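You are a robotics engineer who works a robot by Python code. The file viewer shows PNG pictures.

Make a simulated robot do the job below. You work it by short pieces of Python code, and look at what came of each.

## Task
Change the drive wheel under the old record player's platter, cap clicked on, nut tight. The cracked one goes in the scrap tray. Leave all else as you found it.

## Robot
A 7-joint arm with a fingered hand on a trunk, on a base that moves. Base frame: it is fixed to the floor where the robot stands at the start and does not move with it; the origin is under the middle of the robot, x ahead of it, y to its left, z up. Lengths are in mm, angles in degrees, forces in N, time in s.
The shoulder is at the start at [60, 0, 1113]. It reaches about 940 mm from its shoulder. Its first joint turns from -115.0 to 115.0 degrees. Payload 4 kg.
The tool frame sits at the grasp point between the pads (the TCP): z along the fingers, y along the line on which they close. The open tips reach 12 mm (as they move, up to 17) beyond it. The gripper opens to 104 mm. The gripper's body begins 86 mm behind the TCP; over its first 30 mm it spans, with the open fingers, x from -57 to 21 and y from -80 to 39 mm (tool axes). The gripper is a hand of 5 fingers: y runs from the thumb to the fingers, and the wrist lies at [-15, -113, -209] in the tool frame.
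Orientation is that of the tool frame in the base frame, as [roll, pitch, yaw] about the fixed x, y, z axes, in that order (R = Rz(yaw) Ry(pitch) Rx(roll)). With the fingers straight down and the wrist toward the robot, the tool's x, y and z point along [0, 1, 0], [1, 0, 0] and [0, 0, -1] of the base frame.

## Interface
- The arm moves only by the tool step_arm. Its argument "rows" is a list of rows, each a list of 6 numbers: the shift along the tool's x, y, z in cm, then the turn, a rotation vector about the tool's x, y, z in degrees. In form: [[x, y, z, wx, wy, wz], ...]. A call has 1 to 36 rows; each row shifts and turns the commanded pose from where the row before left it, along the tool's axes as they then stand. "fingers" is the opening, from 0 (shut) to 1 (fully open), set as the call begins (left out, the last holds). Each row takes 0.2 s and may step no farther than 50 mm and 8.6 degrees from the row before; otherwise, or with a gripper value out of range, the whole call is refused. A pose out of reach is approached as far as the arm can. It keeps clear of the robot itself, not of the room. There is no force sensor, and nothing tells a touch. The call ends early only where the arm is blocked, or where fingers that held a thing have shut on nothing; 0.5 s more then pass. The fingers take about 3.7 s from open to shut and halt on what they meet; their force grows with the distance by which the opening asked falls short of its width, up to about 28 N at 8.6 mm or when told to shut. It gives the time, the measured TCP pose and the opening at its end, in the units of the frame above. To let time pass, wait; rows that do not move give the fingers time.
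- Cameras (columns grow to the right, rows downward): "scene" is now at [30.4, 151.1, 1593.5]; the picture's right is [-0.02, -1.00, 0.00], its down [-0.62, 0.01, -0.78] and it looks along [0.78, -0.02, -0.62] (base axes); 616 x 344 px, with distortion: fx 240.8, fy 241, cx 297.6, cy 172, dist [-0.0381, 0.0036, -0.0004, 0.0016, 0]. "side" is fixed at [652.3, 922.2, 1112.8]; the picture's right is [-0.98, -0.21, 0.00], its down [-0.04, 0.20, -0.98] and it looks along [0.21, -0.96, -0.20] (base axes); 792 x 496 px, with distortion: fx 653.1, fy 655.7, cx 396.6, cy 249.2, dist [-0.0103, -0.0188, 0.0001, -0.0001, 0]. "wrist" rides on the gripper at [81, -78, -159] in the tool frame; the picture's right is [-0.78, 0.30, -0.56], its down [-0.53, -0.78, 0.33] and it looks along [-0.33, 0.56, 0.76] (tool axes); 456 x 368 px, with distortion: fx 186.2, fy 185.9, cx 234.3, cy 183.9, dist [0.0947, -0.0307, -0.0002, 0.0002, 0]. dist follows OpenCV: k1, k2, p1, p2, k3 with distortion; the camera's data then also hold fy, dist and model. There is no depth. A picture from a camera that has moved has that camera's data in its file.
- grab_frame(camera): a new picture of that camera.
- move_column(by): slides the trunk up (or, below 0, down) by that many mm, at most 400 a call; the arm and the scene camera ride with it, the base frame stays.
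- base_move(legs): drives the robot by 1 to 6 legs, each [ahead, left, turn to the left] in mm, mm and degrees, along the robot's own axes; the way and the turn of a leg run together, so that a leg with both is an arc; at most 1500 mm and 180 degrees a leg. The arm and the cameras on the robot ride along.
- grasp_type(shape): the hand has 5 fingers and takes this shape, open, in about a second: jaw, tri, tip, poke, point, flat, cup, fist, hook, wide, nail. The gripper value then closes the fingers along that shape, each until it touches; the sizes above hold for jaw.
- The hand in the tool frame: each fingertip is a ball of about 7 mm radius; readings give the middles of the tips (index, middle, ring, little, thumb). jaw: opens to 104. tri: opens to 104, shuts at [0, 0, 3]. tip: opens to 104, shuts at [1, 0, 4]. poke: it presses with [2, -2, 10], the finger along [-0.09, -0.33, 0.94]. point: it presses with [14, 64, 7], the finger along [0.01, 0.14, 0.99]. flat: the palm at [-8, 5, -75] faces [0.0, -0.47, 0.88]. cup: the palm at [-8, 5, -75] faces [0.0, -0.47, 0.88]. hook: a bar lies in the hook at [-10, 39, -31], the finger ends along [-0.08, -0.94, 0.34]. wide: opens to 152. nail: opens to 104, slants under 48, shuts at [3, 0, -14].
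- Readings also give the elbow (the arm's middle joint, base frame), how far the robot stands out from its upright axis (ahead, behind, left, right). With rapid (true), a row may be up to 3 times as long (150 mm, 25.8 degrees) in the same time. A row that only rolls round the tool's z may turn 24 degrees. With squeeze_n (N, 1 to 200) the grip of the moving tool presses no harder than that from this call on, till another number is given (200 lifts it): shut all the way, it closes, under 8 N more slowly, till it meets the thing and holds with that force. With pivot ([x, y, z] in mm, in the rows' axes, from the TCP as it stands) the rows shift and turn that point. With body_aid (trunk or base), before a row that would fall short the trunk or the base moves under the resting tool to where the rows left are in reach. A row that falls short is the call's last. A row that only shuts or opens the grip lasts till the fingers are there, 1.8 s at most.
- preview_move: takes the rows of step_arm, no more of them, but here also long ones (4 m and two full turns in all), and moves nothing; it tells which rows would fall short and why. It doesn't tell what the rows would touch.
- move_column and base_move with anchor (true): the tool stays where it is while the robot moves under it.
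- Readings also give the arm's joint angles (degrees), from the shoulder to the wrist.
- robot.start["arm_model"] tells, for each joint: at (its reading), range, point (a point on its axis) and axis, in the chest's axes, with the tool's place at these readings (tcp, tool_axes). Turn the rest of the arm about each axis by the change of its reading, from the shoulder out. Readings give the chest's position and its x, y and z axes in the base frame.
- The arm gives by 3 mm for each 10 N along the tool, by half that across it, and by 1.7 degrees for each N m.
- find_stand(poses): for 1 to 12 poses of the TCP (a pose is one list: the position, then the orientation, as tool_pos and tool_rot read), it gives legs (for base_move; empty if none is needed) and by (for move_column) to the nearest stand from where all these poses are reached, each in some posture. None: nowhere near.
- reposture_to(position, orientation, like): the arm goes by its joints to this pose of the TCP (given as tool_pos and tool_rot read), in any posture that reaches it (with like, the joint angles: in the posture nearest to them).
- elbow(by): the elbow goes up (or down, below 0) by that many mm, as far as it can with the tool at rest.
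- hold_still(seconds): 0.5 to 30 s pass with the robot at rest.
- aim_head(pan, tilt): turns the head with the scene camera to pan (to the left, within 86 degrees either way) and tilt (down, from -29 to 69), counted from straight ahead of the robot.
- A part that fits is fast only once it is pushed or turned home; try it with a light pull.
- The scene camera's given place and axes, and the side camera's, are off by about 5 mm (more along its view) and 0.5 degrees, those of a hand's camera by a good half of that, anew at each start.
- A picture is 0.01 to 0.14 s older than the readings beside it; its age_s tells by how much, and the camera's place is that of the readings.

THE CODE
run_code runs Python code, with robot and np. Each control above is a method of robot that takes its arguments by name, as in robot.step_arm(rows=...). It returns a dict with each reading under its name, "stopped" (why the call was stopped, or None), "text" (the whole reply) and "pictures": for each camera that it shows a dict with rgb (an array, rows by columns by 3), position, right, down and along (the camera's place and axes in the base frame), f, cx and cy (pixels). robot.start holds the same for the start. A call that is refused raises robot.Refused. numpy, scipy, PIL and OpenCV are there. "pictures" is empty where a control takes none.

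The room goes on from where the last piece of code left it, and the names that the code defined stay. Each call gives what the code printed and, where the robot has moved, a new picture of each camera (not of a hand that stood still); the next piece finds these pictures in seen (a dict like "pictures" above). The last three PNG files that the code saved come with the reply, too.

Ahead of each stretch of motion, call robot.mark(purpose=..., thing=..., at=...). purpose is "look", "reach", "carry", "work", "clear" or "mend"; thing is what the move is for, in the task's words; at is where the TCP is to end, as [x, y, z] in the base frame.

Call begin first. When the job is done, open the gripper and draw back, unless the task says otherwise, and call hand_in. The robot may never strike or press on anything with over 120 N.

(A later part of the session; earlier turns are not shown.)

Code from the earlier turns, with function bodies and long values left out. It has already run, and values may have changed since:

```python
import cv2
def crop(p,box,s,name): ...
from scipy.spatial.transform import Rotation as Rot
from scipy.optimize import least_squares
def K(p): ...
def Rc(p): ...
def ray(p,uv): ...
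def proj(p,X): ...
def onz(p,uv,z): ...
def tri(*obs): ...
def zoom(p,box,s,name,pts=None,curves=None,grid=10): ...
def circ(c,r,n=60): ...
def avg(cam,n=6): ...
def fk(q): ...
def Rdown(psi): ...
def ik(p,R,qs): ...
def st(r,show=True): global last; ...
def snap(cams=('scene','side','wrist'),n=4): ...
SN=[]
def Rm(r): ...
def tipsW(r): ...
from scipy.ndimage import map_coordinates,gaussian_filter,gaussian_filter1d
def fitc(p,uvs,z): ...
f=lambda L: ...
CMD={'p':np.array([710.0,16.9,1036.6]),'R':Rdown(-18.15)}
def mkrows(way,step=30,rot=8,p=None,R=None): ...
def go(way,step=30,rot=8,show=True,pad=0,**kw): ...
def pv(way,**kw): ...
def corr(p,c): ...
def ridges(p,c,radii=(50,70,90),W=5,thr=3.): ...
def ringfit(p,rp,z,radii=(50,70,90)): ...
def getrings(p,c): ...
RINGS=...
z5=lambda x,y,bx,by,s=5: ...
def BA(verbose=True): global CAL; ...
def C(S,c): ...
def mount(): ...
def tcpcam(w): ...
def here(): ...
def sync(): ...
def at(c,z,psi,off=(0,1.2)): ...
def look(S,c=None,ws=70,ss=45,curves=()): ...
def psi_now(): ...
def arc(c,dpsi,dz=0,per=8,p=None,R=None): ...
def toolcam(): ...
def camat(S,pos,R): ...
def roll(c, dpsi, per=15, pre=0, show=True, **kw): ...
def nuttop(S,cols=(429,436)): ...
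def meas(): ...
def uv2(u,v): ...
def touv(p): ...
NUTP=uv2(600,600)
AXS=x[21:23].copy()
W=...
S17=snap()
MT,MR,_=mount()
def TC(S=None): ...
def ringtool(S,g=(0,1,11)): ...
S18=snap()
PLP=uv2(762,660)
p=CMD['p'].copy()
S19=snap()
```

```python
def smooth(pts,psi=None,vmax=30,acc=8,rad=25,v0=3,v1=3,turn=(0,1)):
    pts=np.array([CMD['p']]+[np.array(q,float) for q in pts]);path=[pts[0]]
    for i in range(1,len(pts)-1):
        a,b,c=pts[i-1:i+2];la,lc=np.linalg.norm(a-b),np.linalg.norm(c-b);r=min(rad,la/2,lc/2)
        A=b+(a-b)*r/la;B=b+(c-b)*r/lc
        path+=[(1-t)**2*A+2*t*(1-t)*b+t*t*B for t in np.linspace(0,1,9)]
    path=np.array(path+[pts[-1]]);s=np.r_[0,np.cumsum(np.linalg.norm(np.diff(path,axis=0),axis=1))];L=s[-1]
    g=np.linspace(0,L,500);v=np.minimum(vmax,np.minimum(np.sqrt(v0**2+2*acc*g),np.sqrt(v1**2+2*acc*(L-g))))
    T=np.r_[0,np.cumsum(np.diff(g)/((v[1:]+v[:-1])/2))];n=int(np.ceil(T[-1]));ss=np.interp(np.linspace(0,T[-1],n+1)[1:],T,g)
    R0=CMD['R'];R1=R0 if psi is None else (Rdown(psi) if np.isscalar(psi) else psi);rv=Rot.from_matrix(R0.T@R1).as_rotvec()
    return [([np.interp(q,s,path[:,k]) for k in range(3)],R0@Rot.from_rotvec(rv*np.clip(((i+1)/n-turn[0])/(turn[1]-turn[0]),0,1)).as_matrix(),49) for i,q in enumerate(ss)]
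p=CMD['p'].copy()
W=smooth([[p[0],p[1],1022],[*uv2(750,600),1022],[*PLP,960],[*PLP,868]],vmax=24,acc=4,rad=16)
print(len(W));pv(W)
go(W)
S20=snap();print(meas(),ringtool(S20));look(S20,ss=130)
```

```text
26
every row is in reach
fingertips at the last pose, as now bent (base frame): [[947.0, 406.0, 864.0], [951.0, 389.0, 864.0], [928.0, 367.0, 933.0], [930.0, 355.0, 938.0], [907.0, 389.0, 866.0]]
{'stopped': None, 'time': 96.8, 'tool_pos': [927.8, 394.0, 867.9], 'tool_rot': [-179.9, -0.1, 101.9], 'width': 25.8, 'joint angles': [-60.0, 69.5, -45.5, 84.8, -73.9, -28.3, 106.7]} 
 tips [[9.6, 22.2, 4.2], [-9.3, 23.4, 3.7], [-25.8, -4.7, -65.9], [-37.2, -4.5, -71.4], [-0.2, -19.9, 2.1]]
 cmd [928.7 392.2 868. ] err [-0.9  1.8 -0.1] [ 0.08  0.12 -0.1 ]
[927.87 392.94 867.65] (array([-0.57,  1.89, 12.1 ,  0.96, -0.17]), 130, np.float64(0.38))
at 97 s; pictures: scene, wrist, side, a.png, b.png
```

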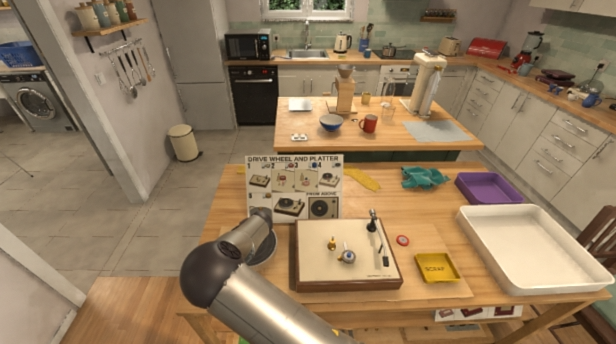

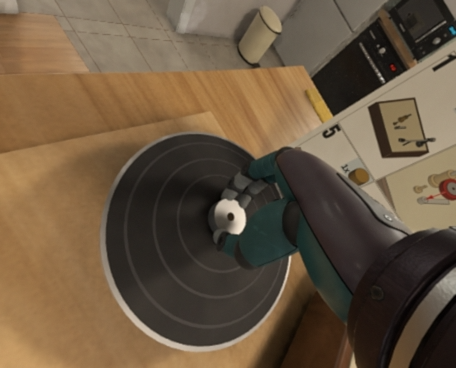

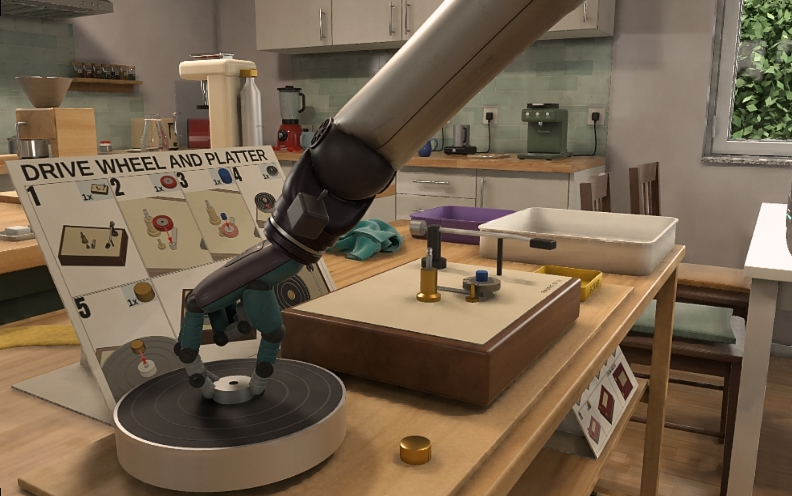

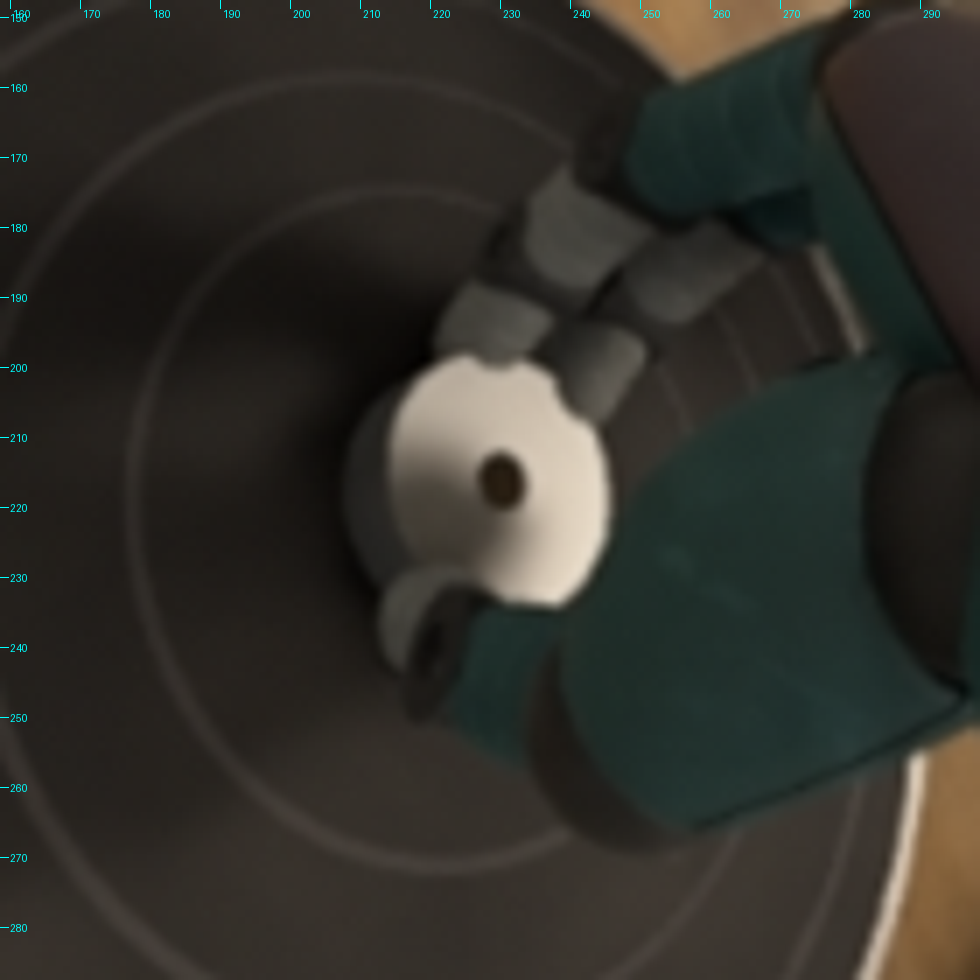

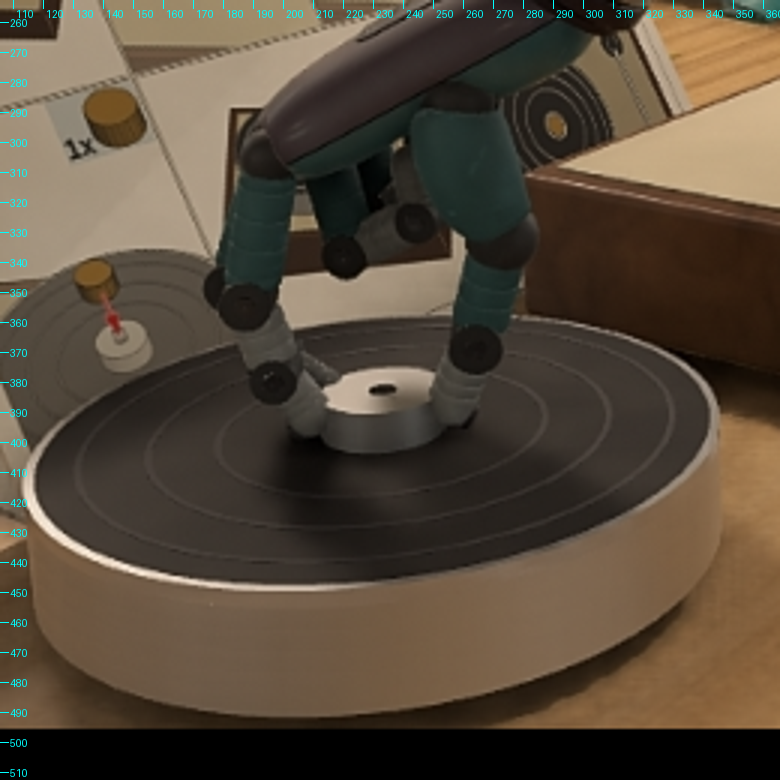

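```python
go([([*PLP,861,],None,3.5),([*PLP,857.5],None,1.8)])
S21=snap();print(meas(),ringtool(S21))
zoom(S21['side'],(405,235,515,315),12,'a.png')
zoom(S21['scene'],(315,220,415,280),12,'b.png')
```

```text
{'stopped': None, 'time': 98.4, 'tool_pos': [927.5, 392.2, 857.0], 'tool_rot': [-179.9, -0.1, 101.9], 'width': 25.9, 'joint angles': [-59.7, 70.5, -45.0, 84.5, -72.0, -27.9, 105.1]} 
 tips [[8.4, 22.0, 3.3], [-9.2, 22.0, 4.1], [-25.8, -4.7, -65.9], [-37.2, -4.5, -71.4], [-0.3, -21.4, 0.9]]
 cmd [928.7 392.2 857.5] err [-1.2 -0.  -0.5] [ 0.08  0.12 -0.1 ]
[927.37 392.27 857.69] (array([-0.72,  1.81, 11.91, -0.02, -0.01]), 128, np.float64(0.35))
at 98 s; pictures: scene, wrist, side, a.png, b.png
```

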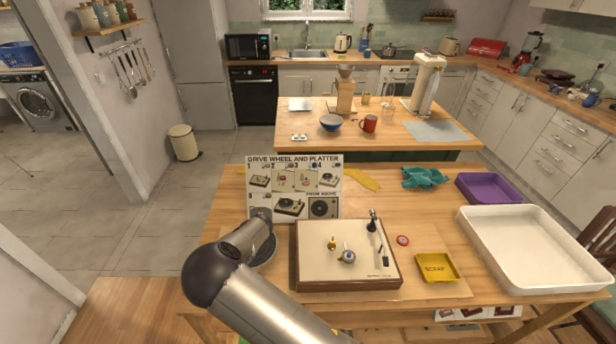

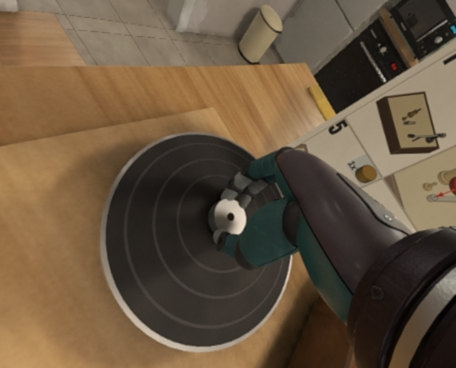

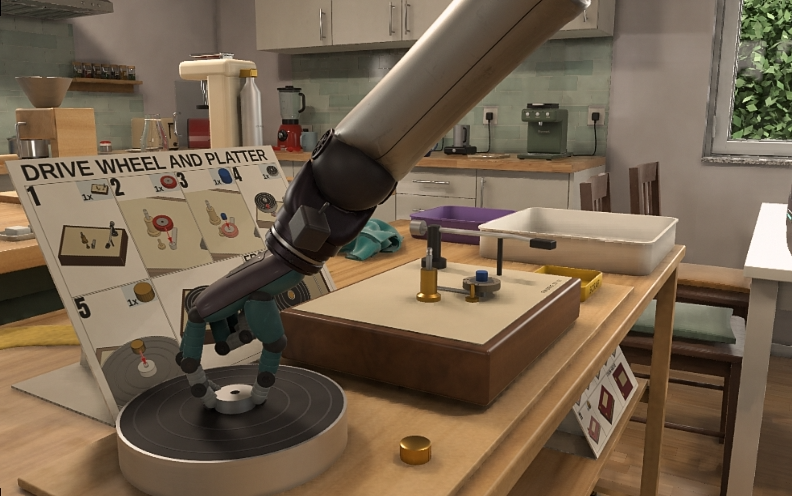

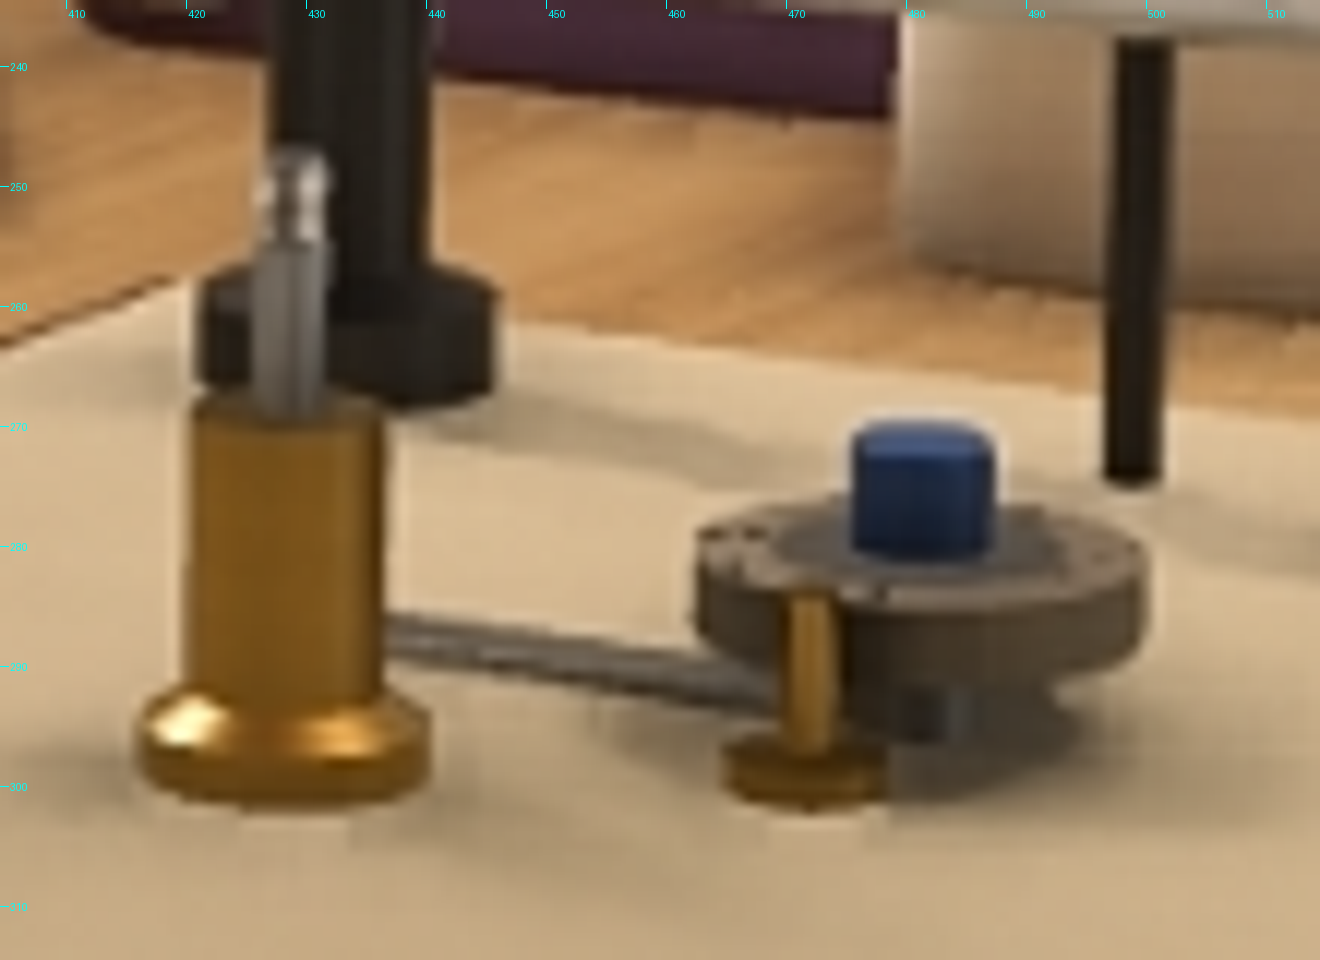

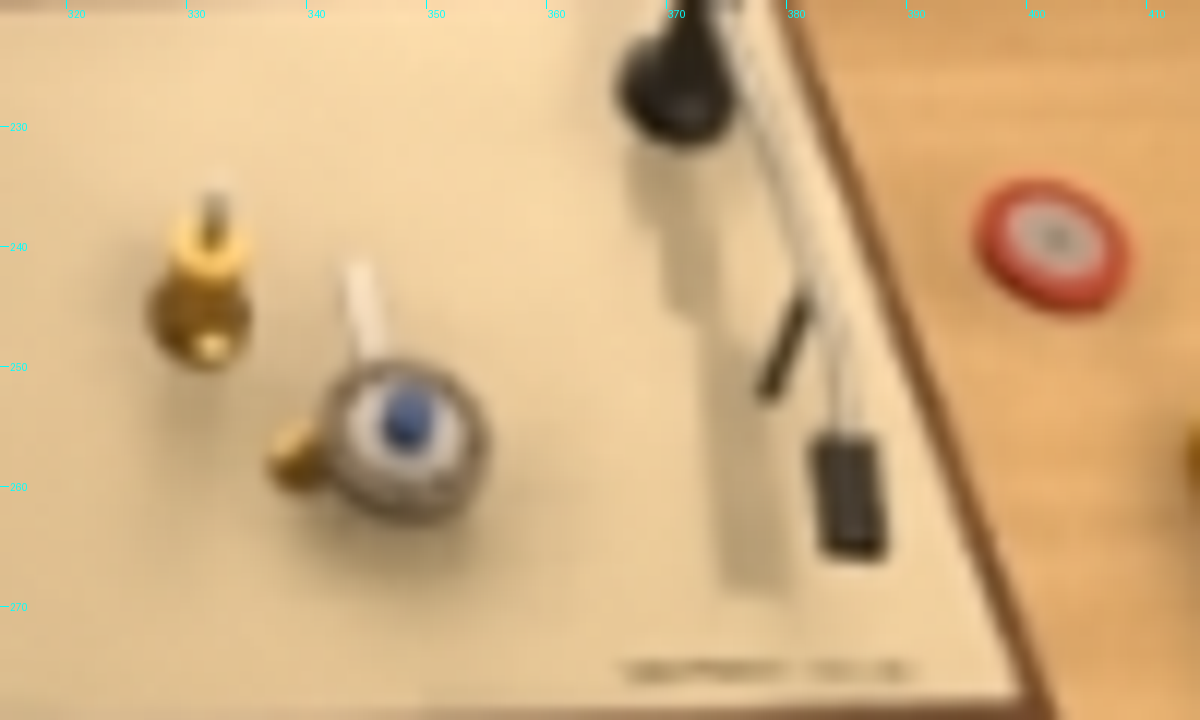

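```python
PLC=meas()+CMD['R']@ringtool(S21)[0][:3];print('platter rest',PLC)
sd,sc=C(S21,'side'),C(S21,'scene')
cap=tri((sd,(481.4,271.0)),(sc,(348.6,253.6)));print('cap top',cap,touv(cap[0]))
wh=tri((sd,(481.3,280.2)),(sc,(348.2,255.4)));print('wheel top',wh)
print('spindle top',tri((sd,(428.6,247.3)),(sc,(332.4,235))))
print('motor base',tri((sd,(471.8,297)),(sc,(339.3,257.3))))
for n,uv in [('hs',(385,260.5)),('rest top',(381.5,244))]: q=onz(sc,uv,941);print(n,q,touv(q))
q=onz(sc,(402.5,239.3),818);print('new wheel',q,touv(q))
c=cap[0]
zoom(sd,(450,255,515,310),18,'a.png',curves=[proj(sd,circ([c[0],c[1],z],r)) for z,r in [(c[2],8),(c[2]-12,8),(c[2]-12,25),(c[2]-21,25),(878.8,4)]])
```

```text
platter rest [929.29 391.95 845.78]
cap top (array([729.1,  77. , 911.4]), [0.2, 0.2]) [669.62 298.54]
wheel top (array([729.3,  76.4, 899. ]), [0.2, 0.2])
spindle top (array([794.7, 110.8, 947.2]), [0.4, 0.4])
motor base (array([739.6, 103.4, 883.5]), [1.4, 1.4])
hs [651.18  -9.18 941.  ] [622.15 192.5 ]
rest top [708.53 -34.86 941.  ] [684.62 185.8 ]
new wheel [ 761.07 -205.    818.  ] [787.17  40.22]
at 98 s; pictures: a.png
```

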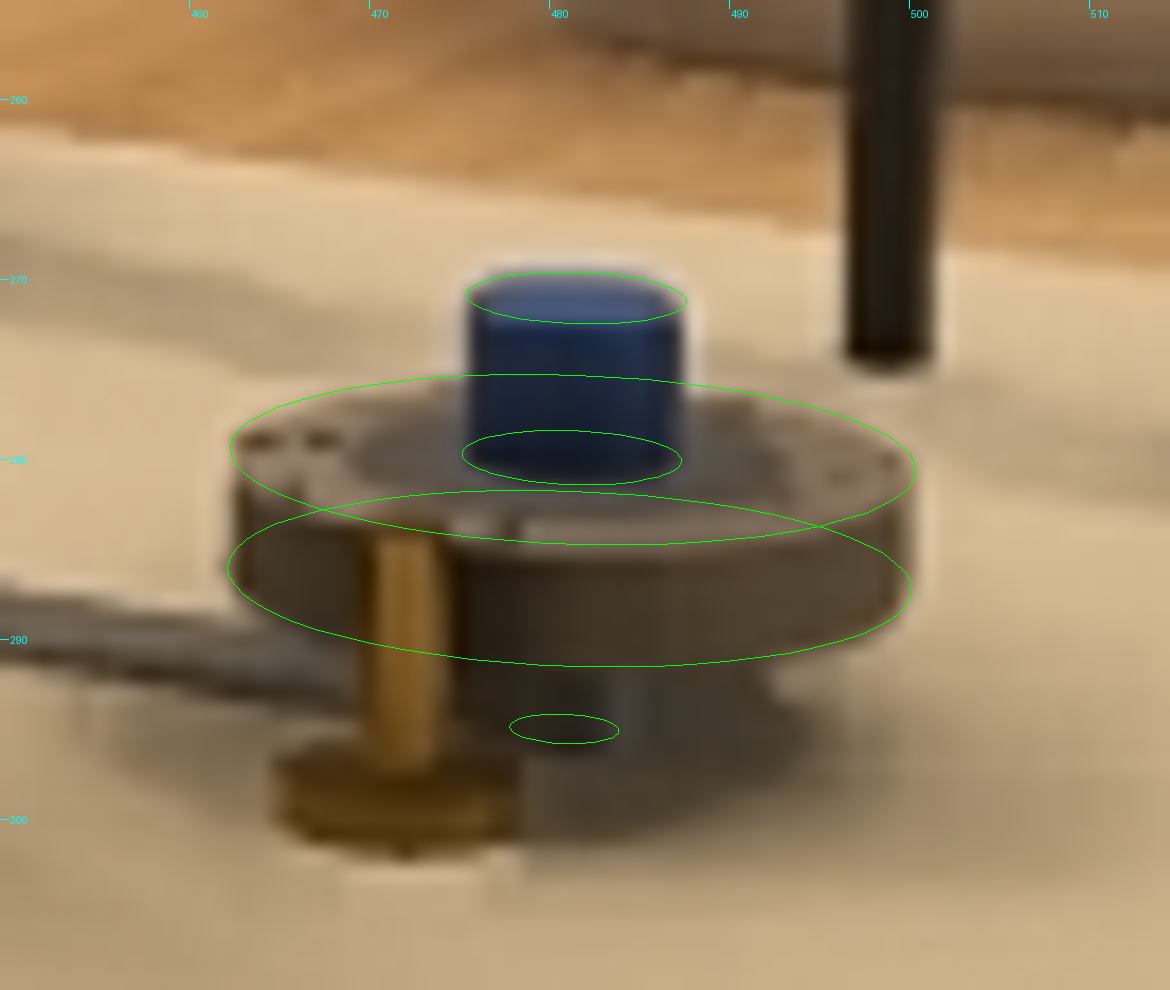

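```python
PIN=np.array([729.2,76.6]);PS=-15
robot.mark(purpose='clear',thing='platter',at=[*PLP.round(),880])
p=CMD['p'].copy()
go([(p,None),(p+[0,0,6],None),(p+[0,0,20],None)],fingers=0.48,show=False)
robot.mark(purpose='reach',thing='cap',at=[728,77,910])
W=smooth([[p[0],p[1],980],[*uv2(655,370),980],at(PIN,975,PS),at(PIN,934,PS)],psi=PS,vmax=42,acc=10,rad=40,v0=12,turn=(0.1,0.8))
pv(W);go(W,fingers=0.33)
S22=snap();print(meas());look(S22,c=[*PIN,915],curves=[circ([*PIN,911.3],8),circ([*PIN,898.7],25),circ([*AXS,946.8],4)])
```

```text
every row is in reach
fingertips at the last pose, as now bent (base frame): [[760.0, 78.0, 930.0], [757.0, 60.0, 930.0], [714.0, 55.0, 990.0], [710.0, 44.0, 996.0], [695.0, 86.0, 931.0]]
{'stopped': None, 'time': 103.8, 'tool_pos': [726.1, 75.3, 933.1], 'tool_rot': [-179.9, -0.3, 75.0], 'width': 35.0, 'joint angles': [-40.6, 55.0, -60.3, 123.8, -59.0, -47.1, 75.6]} 
 tips [[8.2, 24.4, 4.2], [-9.5, 23.7, 4.2], [-25.1, -6.7, -55.5], [-36.2, -8.3, -62.1], [0.4, -25.0, 2.4]]
 cmd [728.   76.9 934. ] err [-1.9 -1.6 -0.9] [0.32 0.02 0.  ]
[726.21  74.99 933.11]
at 104 s; pictures: scene, wrist, side, a.png, b.png
```

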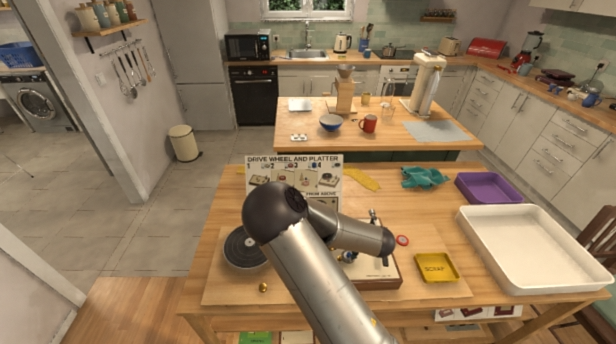

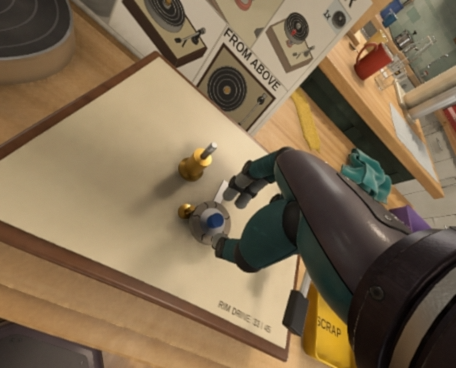

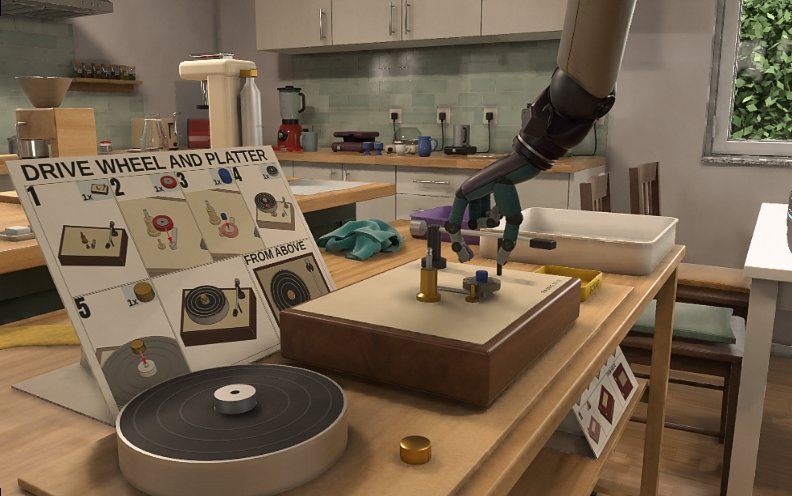

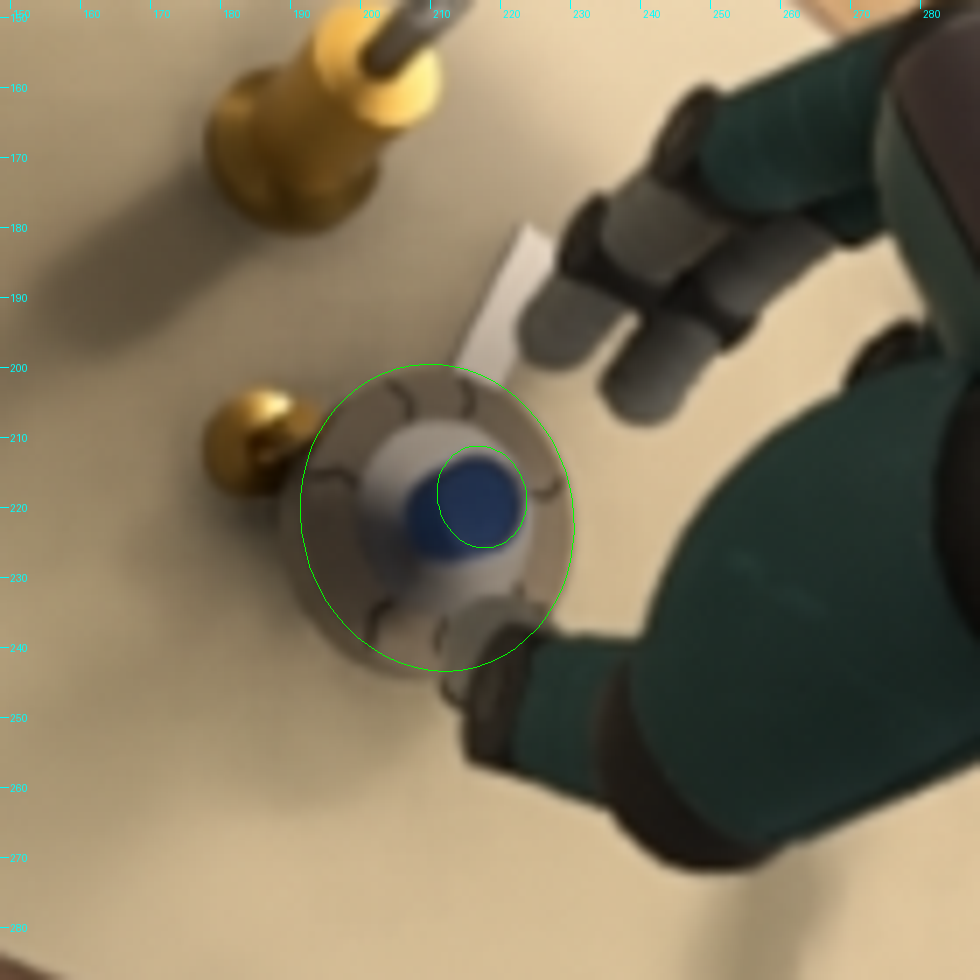

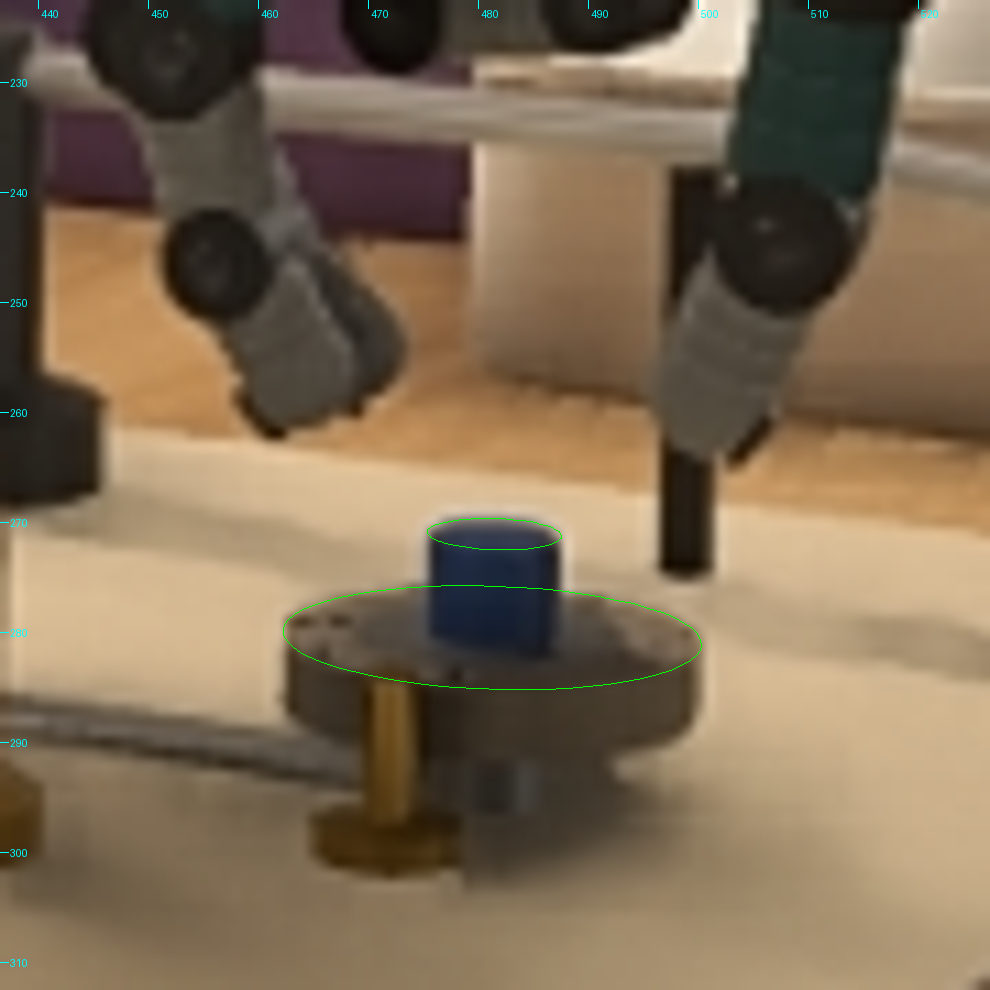

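```python
ZP=878.8
RECT=np.array([593.3,848.5,136.8,472.6,-18.0])
def rectpts(R_):
    t=np.radians(R_[4]);u=np.array([np.cos(t),np.sin(t)]);v=np.array([-np.sin(t),np.cos(t)]);a=touv(AXS)
    return np.array([[*(AXS+u*(R_[i]-a[0])+v*(R_[j]-a[1])),ZP] for i,j in [(0,2),(0,3),(1,3),(1,2)]])
def edges(p,W=5):
    c=rectpts(RECT);mid=c.mean(0);rgb=p['rgb'].astype(float);out=[];g=rgb[...,1]
    for k in range(4):
        a,b=c[k],c[(k+1)%4];n=(a+b)/2-mid;n/=np.linalg.norm(n)
        for t in np.linspace(.04,.96,40):
            X=a+(b-a)*t
            if (X-p['position'])@p['along']<0.55*np.linalg.norm(X-p['position']): continue
            u0=proj(p,X);tg=proj(p,X+(b-a)*.005)-u0;tg/=np.linalg.norm(tg);nn=np.array([tg[1],-tg[0]])
            if nn@(proj(p,X+n)-u0)<0: nn=-nn
            s=np.linspace(-W,W,41);uv=u0+s[:,None]*nn
            if uv.min()<2 or uv[:,0].max()>g.shape[1]-3 or uv[:,1].max()>g.shape[0]-3: continue
            col=np.array([map_coordinates(rgb[...,j],[uv[:,1],uv[:,0]],order=1) for j in range(3)]).T
            v=col[:,1];d=-np.gradient(gaussian_filter1d(v,2));i=d.argmax()
            if not 9<=i<=31: continue
            ci,co=col[i-9],col[i+9]
            if not(ci[1]>70 and 1.05<ci[0]/ci[1]<1.22 and co[0]/co[1]>1.3 and co[1]<.72*ci[1]): continue
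            w=np.clip(d[i-7:i+8],0,None);out.append((k,u0+nn*(w@s[i-7:i+8])/w.sum()))
    return out
def rays(p,uvs):
    n=cv2.undistortPointsIter(np.array([[u] for u in uvs],float),K(p),p['dist'],None,None,(3,30,1e-9))[:,0];D=np.c_[n,np.ones(len(n))]@Rc(p);return D/np.linalg.norm(D,axis=1)[:,None]
def eres(p,E,R_):
    c=rectpts(R_);N=np.array([np.cross(c[k]-p['position'],c[(k+1)%4]-p['position']) for k in range(4)]);N/=np.linalg.norm(N,axis=1)[:,None]
    return (rays(p,[u for k,u in E])*N[[k for k,u in E]]).sum(1)*186
def rres(p,rp,c):
    D=rays(p,[u for k,u in rp]);o=p['position'];X=o+D*((c[2]-o[2])/D[:,2])[:,None];return np.linalg.norm(X[:,:2]-c[:2],axis=1)-np.array([(50,70,90)[k] for k,u in rp])
def pose0(S):
    a,Ra=tcpcam(S['wrist']);return (a+np.array(S['r']['tool_pos']))/2,Rot.from_matrix([Ra,Rm(S['r'])]).mean().as_matrix()
def WC(S,pos,R): return corr(camat(S,pos,R),CAL['wrist'])
def dp(P0,x): return P0[0]+x[:3],Rot.from_rotvec(np.radians(x[3:6])).as_matrix()@P0[1]
ids=[i for i in RINGS if i>0];P0={i:pose0(SN[i]) for i in ids};ED={i:edges(WC(SN[i],*P0[i])) for i in ids};print({i:len(e) for i,e in ED.items()})
def f(x):
    e=[]
    for j,i in enumerate(ids):
        y=x[5+6*j:11+6*j];p=WC(SN[i],*dp(P0[i],y));e+=[eres(p,ED[i],x[:5])/.3,rres(p,RINGS[i],np.array([*AXS,924.7]))/.4,y/np.array([.6,.6,.6,.1,.1,.1])]
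    return np.concatenate(e)
s=least_squares(f,np.r_[RECT,np.zeros(6*len(ids))],loss='soft_l1',max_nfev=15);RECT=s.x[:5];print(RECT,np.median(abs(s.fun)));print(s.x[5:].reshape(-1,6))
def loc(S,show=True):
    P0=pose0(S);E=edges(WC(S,*P0))
    f=lambda y:np.r_[eres(WC(S,*dp(P0,y)),E,RECT)/.4,y/np.array([.6,.6,.6,.1,.1,.1])]
    s=least_squares(f,np.zeros(6),loss='soft_l1');S['pose']=dp(P0,s.x);S['W']=WC(S,*S['pose'])
    if show: print('loc',S['pose'][0],s.x,np.bincount([k for k,u in E],minlength=4),round(np.median(abs(s.fun))*.4,2),np.sqrt(np.diag(np.linalg.inv(s.jac.T@s.jac)))[:3])
    return S['pose'][0]
for i in (7,10,13,17,22): loc(SN[i])
print(tri((S22['W'],(217.0,219.7)),(sd,(481.4,271.0))),onz(S22['W'],(217.0,219.7),911.3))
zoom(S22['wrist'],(170,135,250,255),10,'a.png',curves=[proj(S22['W'],k) for k in [circ([*PIN,911.3],8),circ([*PIN,898.7],25),circ([*AXS,946.8],4),circ([*AXS,919],10.5)]])
```

```text
{1: 86, 2: 98, 3: 88, 4: 85, 5: 41, 6: 83, 7: 50, 8: 45, 9: 81, 10: 48, 11: 42, 12: 83, 13: 46, 14: 42, 17: 67}
[593.36 849.5  136.88 472.83 -17.88] 0.11442385098704849
[[-0.43  0.17  0.88  0.02 -0.03  0.12]
 [ 0.71 -0.42  0.23  0.04  0.01  0.07]
 [ 0.39 -0.01  1.01  0.02  0.03  0.03]
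 [ 0.12 -0.09 -1.06 -0.02 -0.08  0.08]
 [ 0.26  0.41 -0.09  0.01 -0.06 -0.04]
 [ 0.61 -0.33  0.2   0.04 -0.02 -0.13]
 [-0.21  0.53 -0.49  0.06 -0.01  0.01]
 [-0.08 -0.94  0.11  0.01 -0.01 -0.09]
 [ 0.04 -0.4  -0.35  0.14  0.   -0.04]
 [-0.6  -0.85  0.37  0.01  0.05  0.08]
 [ 0.24 -0.43  0.   -0.06 -0.01 -0.02]
 [ 0.13 -0.37  0.86  0.03  0.03 -0.01]
 [-0.02  0.07  0.25 -0.    0.05  0.02]
 [ 0.54 -0.52  0.2   0.01  0.01 -0.05]
 [-0.26 -0.25  0.22 -0.02  0.06  0.  ]]
loc [793.49 112.49 952.19] [-0.08  0.55 -0.29  0.03  0.01  0.01] [ 0 38  7  4] 0.04 [0.45 0.19 0.38]
loc [792.86 111.25 950.86] [-0.42 -0.72  0.17 -0.07  0.04  0.07] [ 0 38  7  4] 0.05 [0.53 0.22 0.4 ]
loc [793.31 110.55 949.99] [-0.05  0.12  0.24 -0.02  0.02  0.01] [ 0 37  7  2] 0.04 [0.45 0.18 0.43]
loc [793.58 109.28 945.58] [-0.4  -0.29  0.12  0.    0.02 -0.03] [13 40  1 14] 0.06 [0.21 0.27 0.26]
loc [727.06  75.12 934.26] [ 0.85  0.13  1.15 -0.    0.01  0.06] [37 35  3 11] 0.04 [0.14 0.25 0.22]
(array([729. ,  77. , 911.4]), [0.2, 0.2]) [728.78  76.97 911.3 ]
at 104 s; pictures: a.png
```

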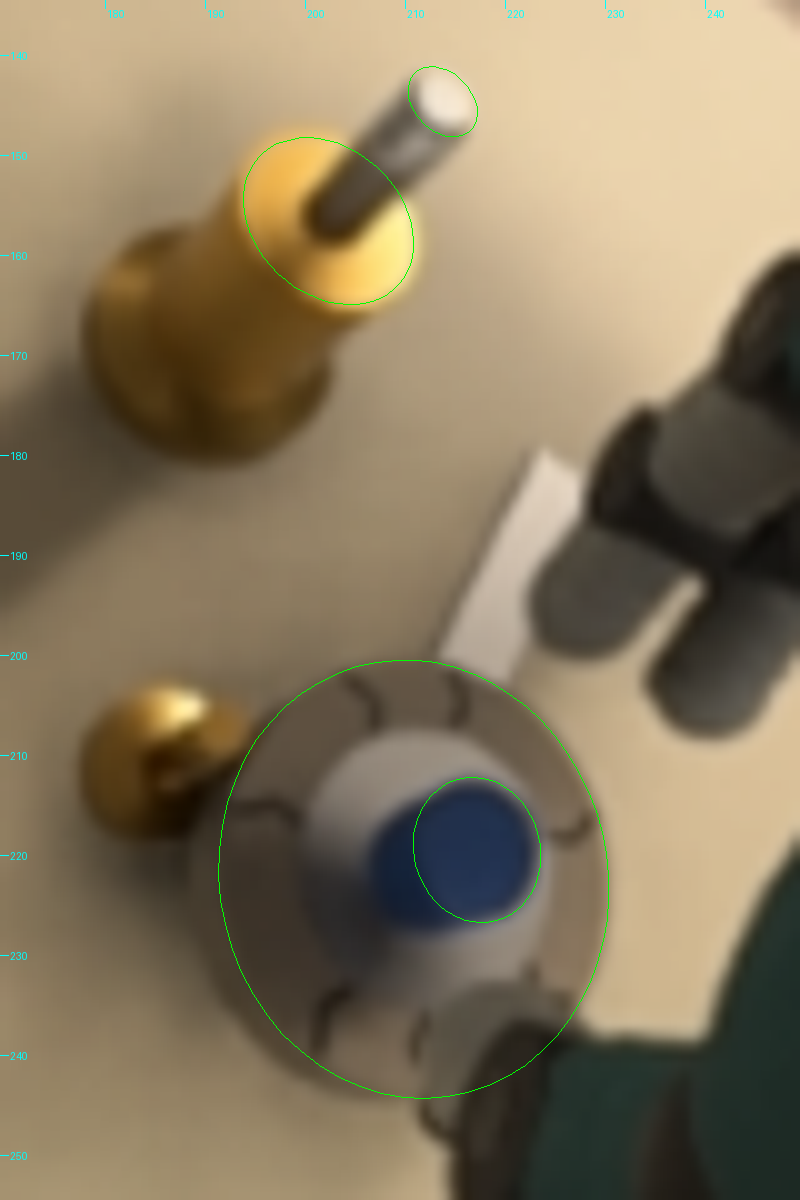

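```python
PIN=np.array([729.0,76.9])
CMD['p']=S22['pose'][0].copy()
go([(at(PIN,915,PS,(0,2.2)),PS,7),(at(PIN,910.3,PS,(0,2.2)),PS,3)],fingers=0.26)
S23=snap();loc(S23)
go([(CMD['p'],None)],fingers=0.0,squeeze_n=16)
S24=snap();loc(S24)
def look(S,c=None,ws=45,ss=35,curves=()):
    c=pose0(S)[0] if c is None else c
    for cam,h,nm in (('wrist',ws,'a.png'),('side',ss,'b.png')):
        p=S['W'] if cam=='wrist' and 'W' in S else C(S,cam);u,v=proj(p,c).round().astype(int)
        zoom(p,(u-h,v-h,u+h,v+h),int(900/(2*h)),nm,curves=[proj(p,k) for k in curves])
look(S24)
```

```text
{'stopped': None, 'time': 105.1, 'tool_pos': [727.4, 78.4, 910.6], 'tool_rot': [-179.9, -0.3, 75.0], 'width': 25.1, 'joint angles': [-40.1, 59.1, -58.0, 123.7, -53.4, -48.5, 73.1]} 
 tips [[9.6, 21.3, 3.7], [-8.8, 20.0, 4.4], [-25.1, -6.7, -55.5], [-36.7, -8.3, -62.5], [0.1, -21.5, 2.5]]
 cmd [726.9  77.5 910.3] err [0.5 0.9 0.3] [0.32 0.02 0.  ]
loc [726.77  79.11 910.88] [0.02 1.14 0.02 0.02 0.02 0.09] [36 34  5  9] 0.02 [0.11 0.24 0.2 ]
{'stopped': None, 'time': 106.9, 'tool_pos': [725.6, 79.3, 911.3], 'tool_rot': [-179.8, -0.3, 75.1], 'width': 12.2, 'joint angles': [-40.2, 59.0, -58.0, 123.7, -53.7, -48.4, 73.3]} 
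 tips [[9.7, 6.9, 4.0], [-9.1, 14.1, 3.3], [-25.3, -7.5, -60.7], [-36.2, -7.0, -66.7], [-1.2, -17.6, 3.2]]
 cmd [726.9  77.5 910.3] err [-1.3  1.8  1. ] [0.34 0.12 0.1 ]
loc [726.55  80.37 910.84] [ 0.16  1.13 -0.71  0.04  0.05  0.04] [37 34  5  9] 0.04 [0.12 0.26 0.21]
at 107 s; pictures: scene, wrist, side, a.png, b.png
```

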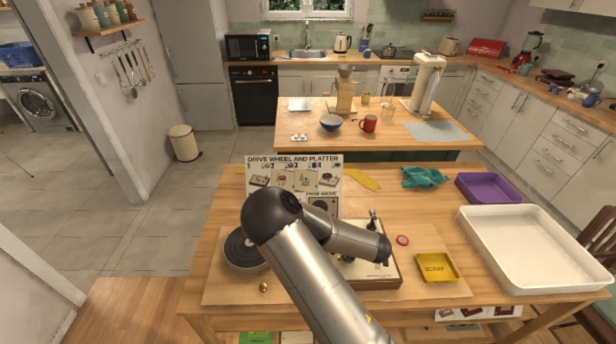

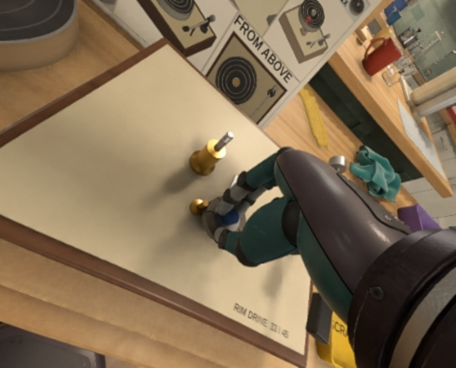

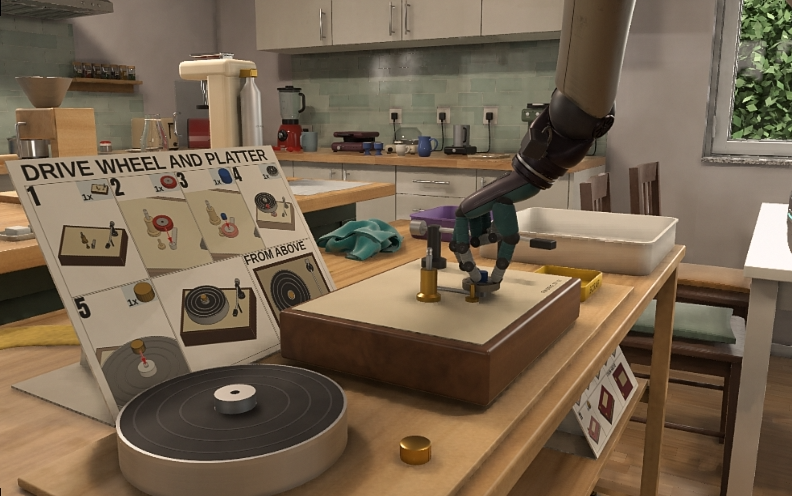

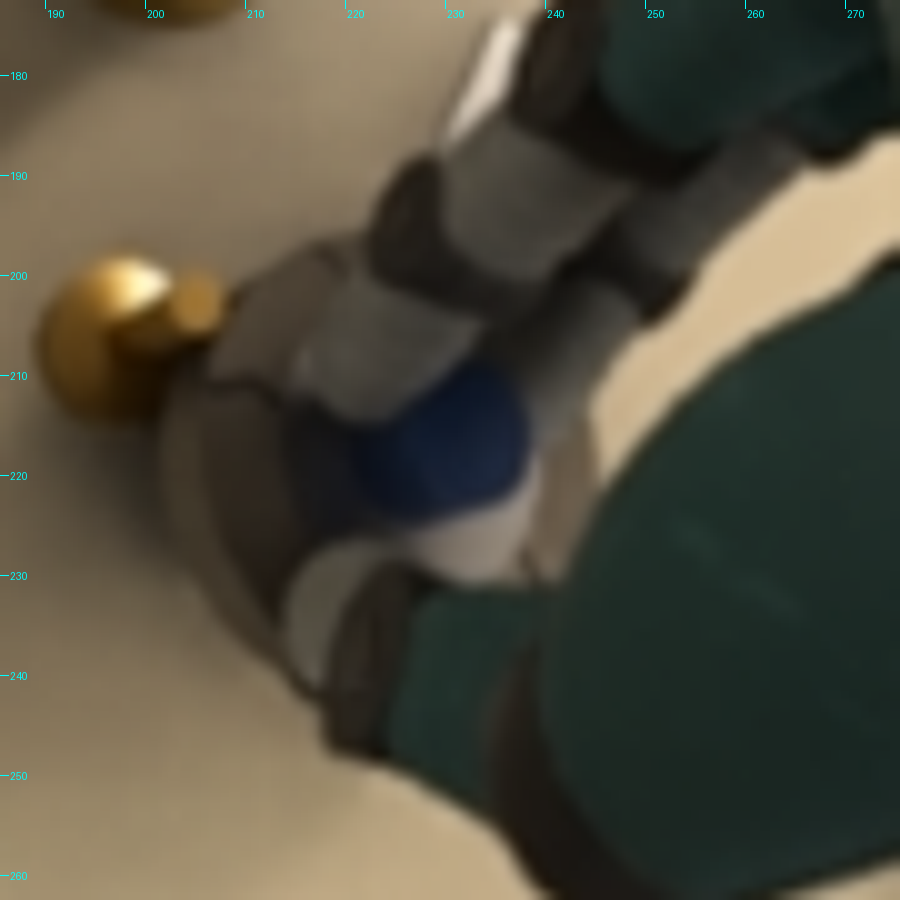

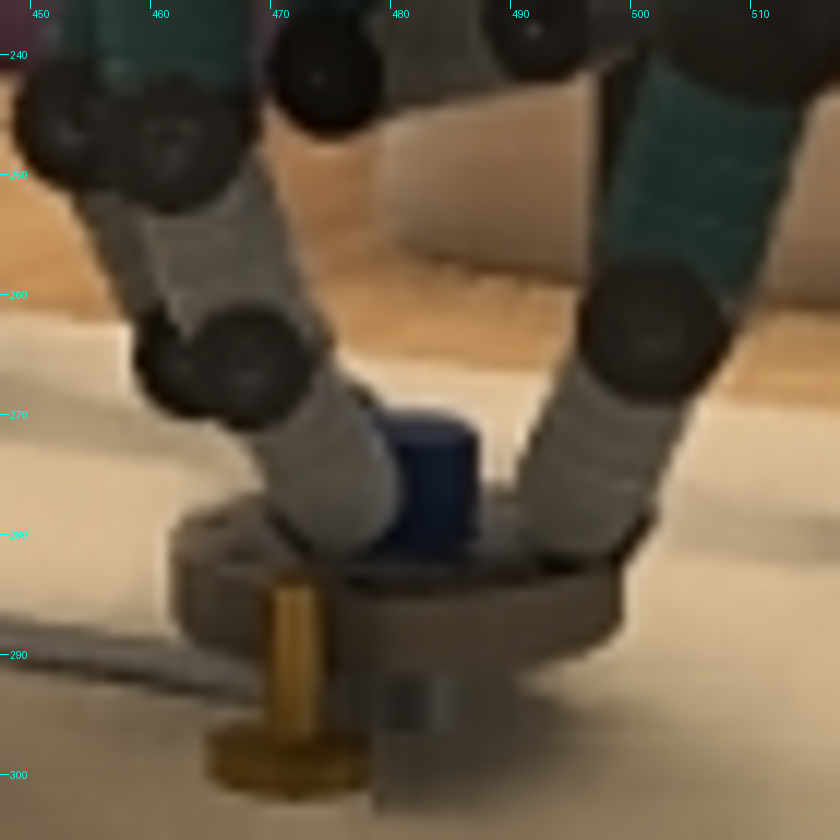

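```python
robot.mark(purpose='mend',thing='cap',at=[727,77.5,912])
CMD['p']=S23['pose'][0].copy()
go([(at(PIN,911.8,PS,(0,2.0)),PS)],fingers=0.23,pad=2)
S25=snap();loc(S25);look(S25)
```

```text
{'stopped': None, 'time': 107.9, 'tool_pos': [725.5, 78.3, 911.0], 'tool_rot': [-179.9, -0.2, 75.0], 'width': 25.9, 'joint angles': [-39.9, 59.0, -58.0, 123.6, -53.7, -48.5, 73.1]} 
 tips [[9.6, 19.5, 3.8], [-9.3, 20.0, 4.1], [-24.8, -6.6, -55.8], [-36.3, -7.4, -63.1], [-0.2, -20.2, 3.6]]
 cmd [727.1  77.4 911.8] err [-1.6  0.9 -0.8] [0.22 0.04 0.  ]
loc [726.77  77.96 911.29] [ 0.76 -0.36  0.36 -0.01  0.02  0.03] [36 34  4  8] 0.03 [0.12 0.24 0.21]
at 108 s; pictures: scene, wrist, side, a.png, b.png
```

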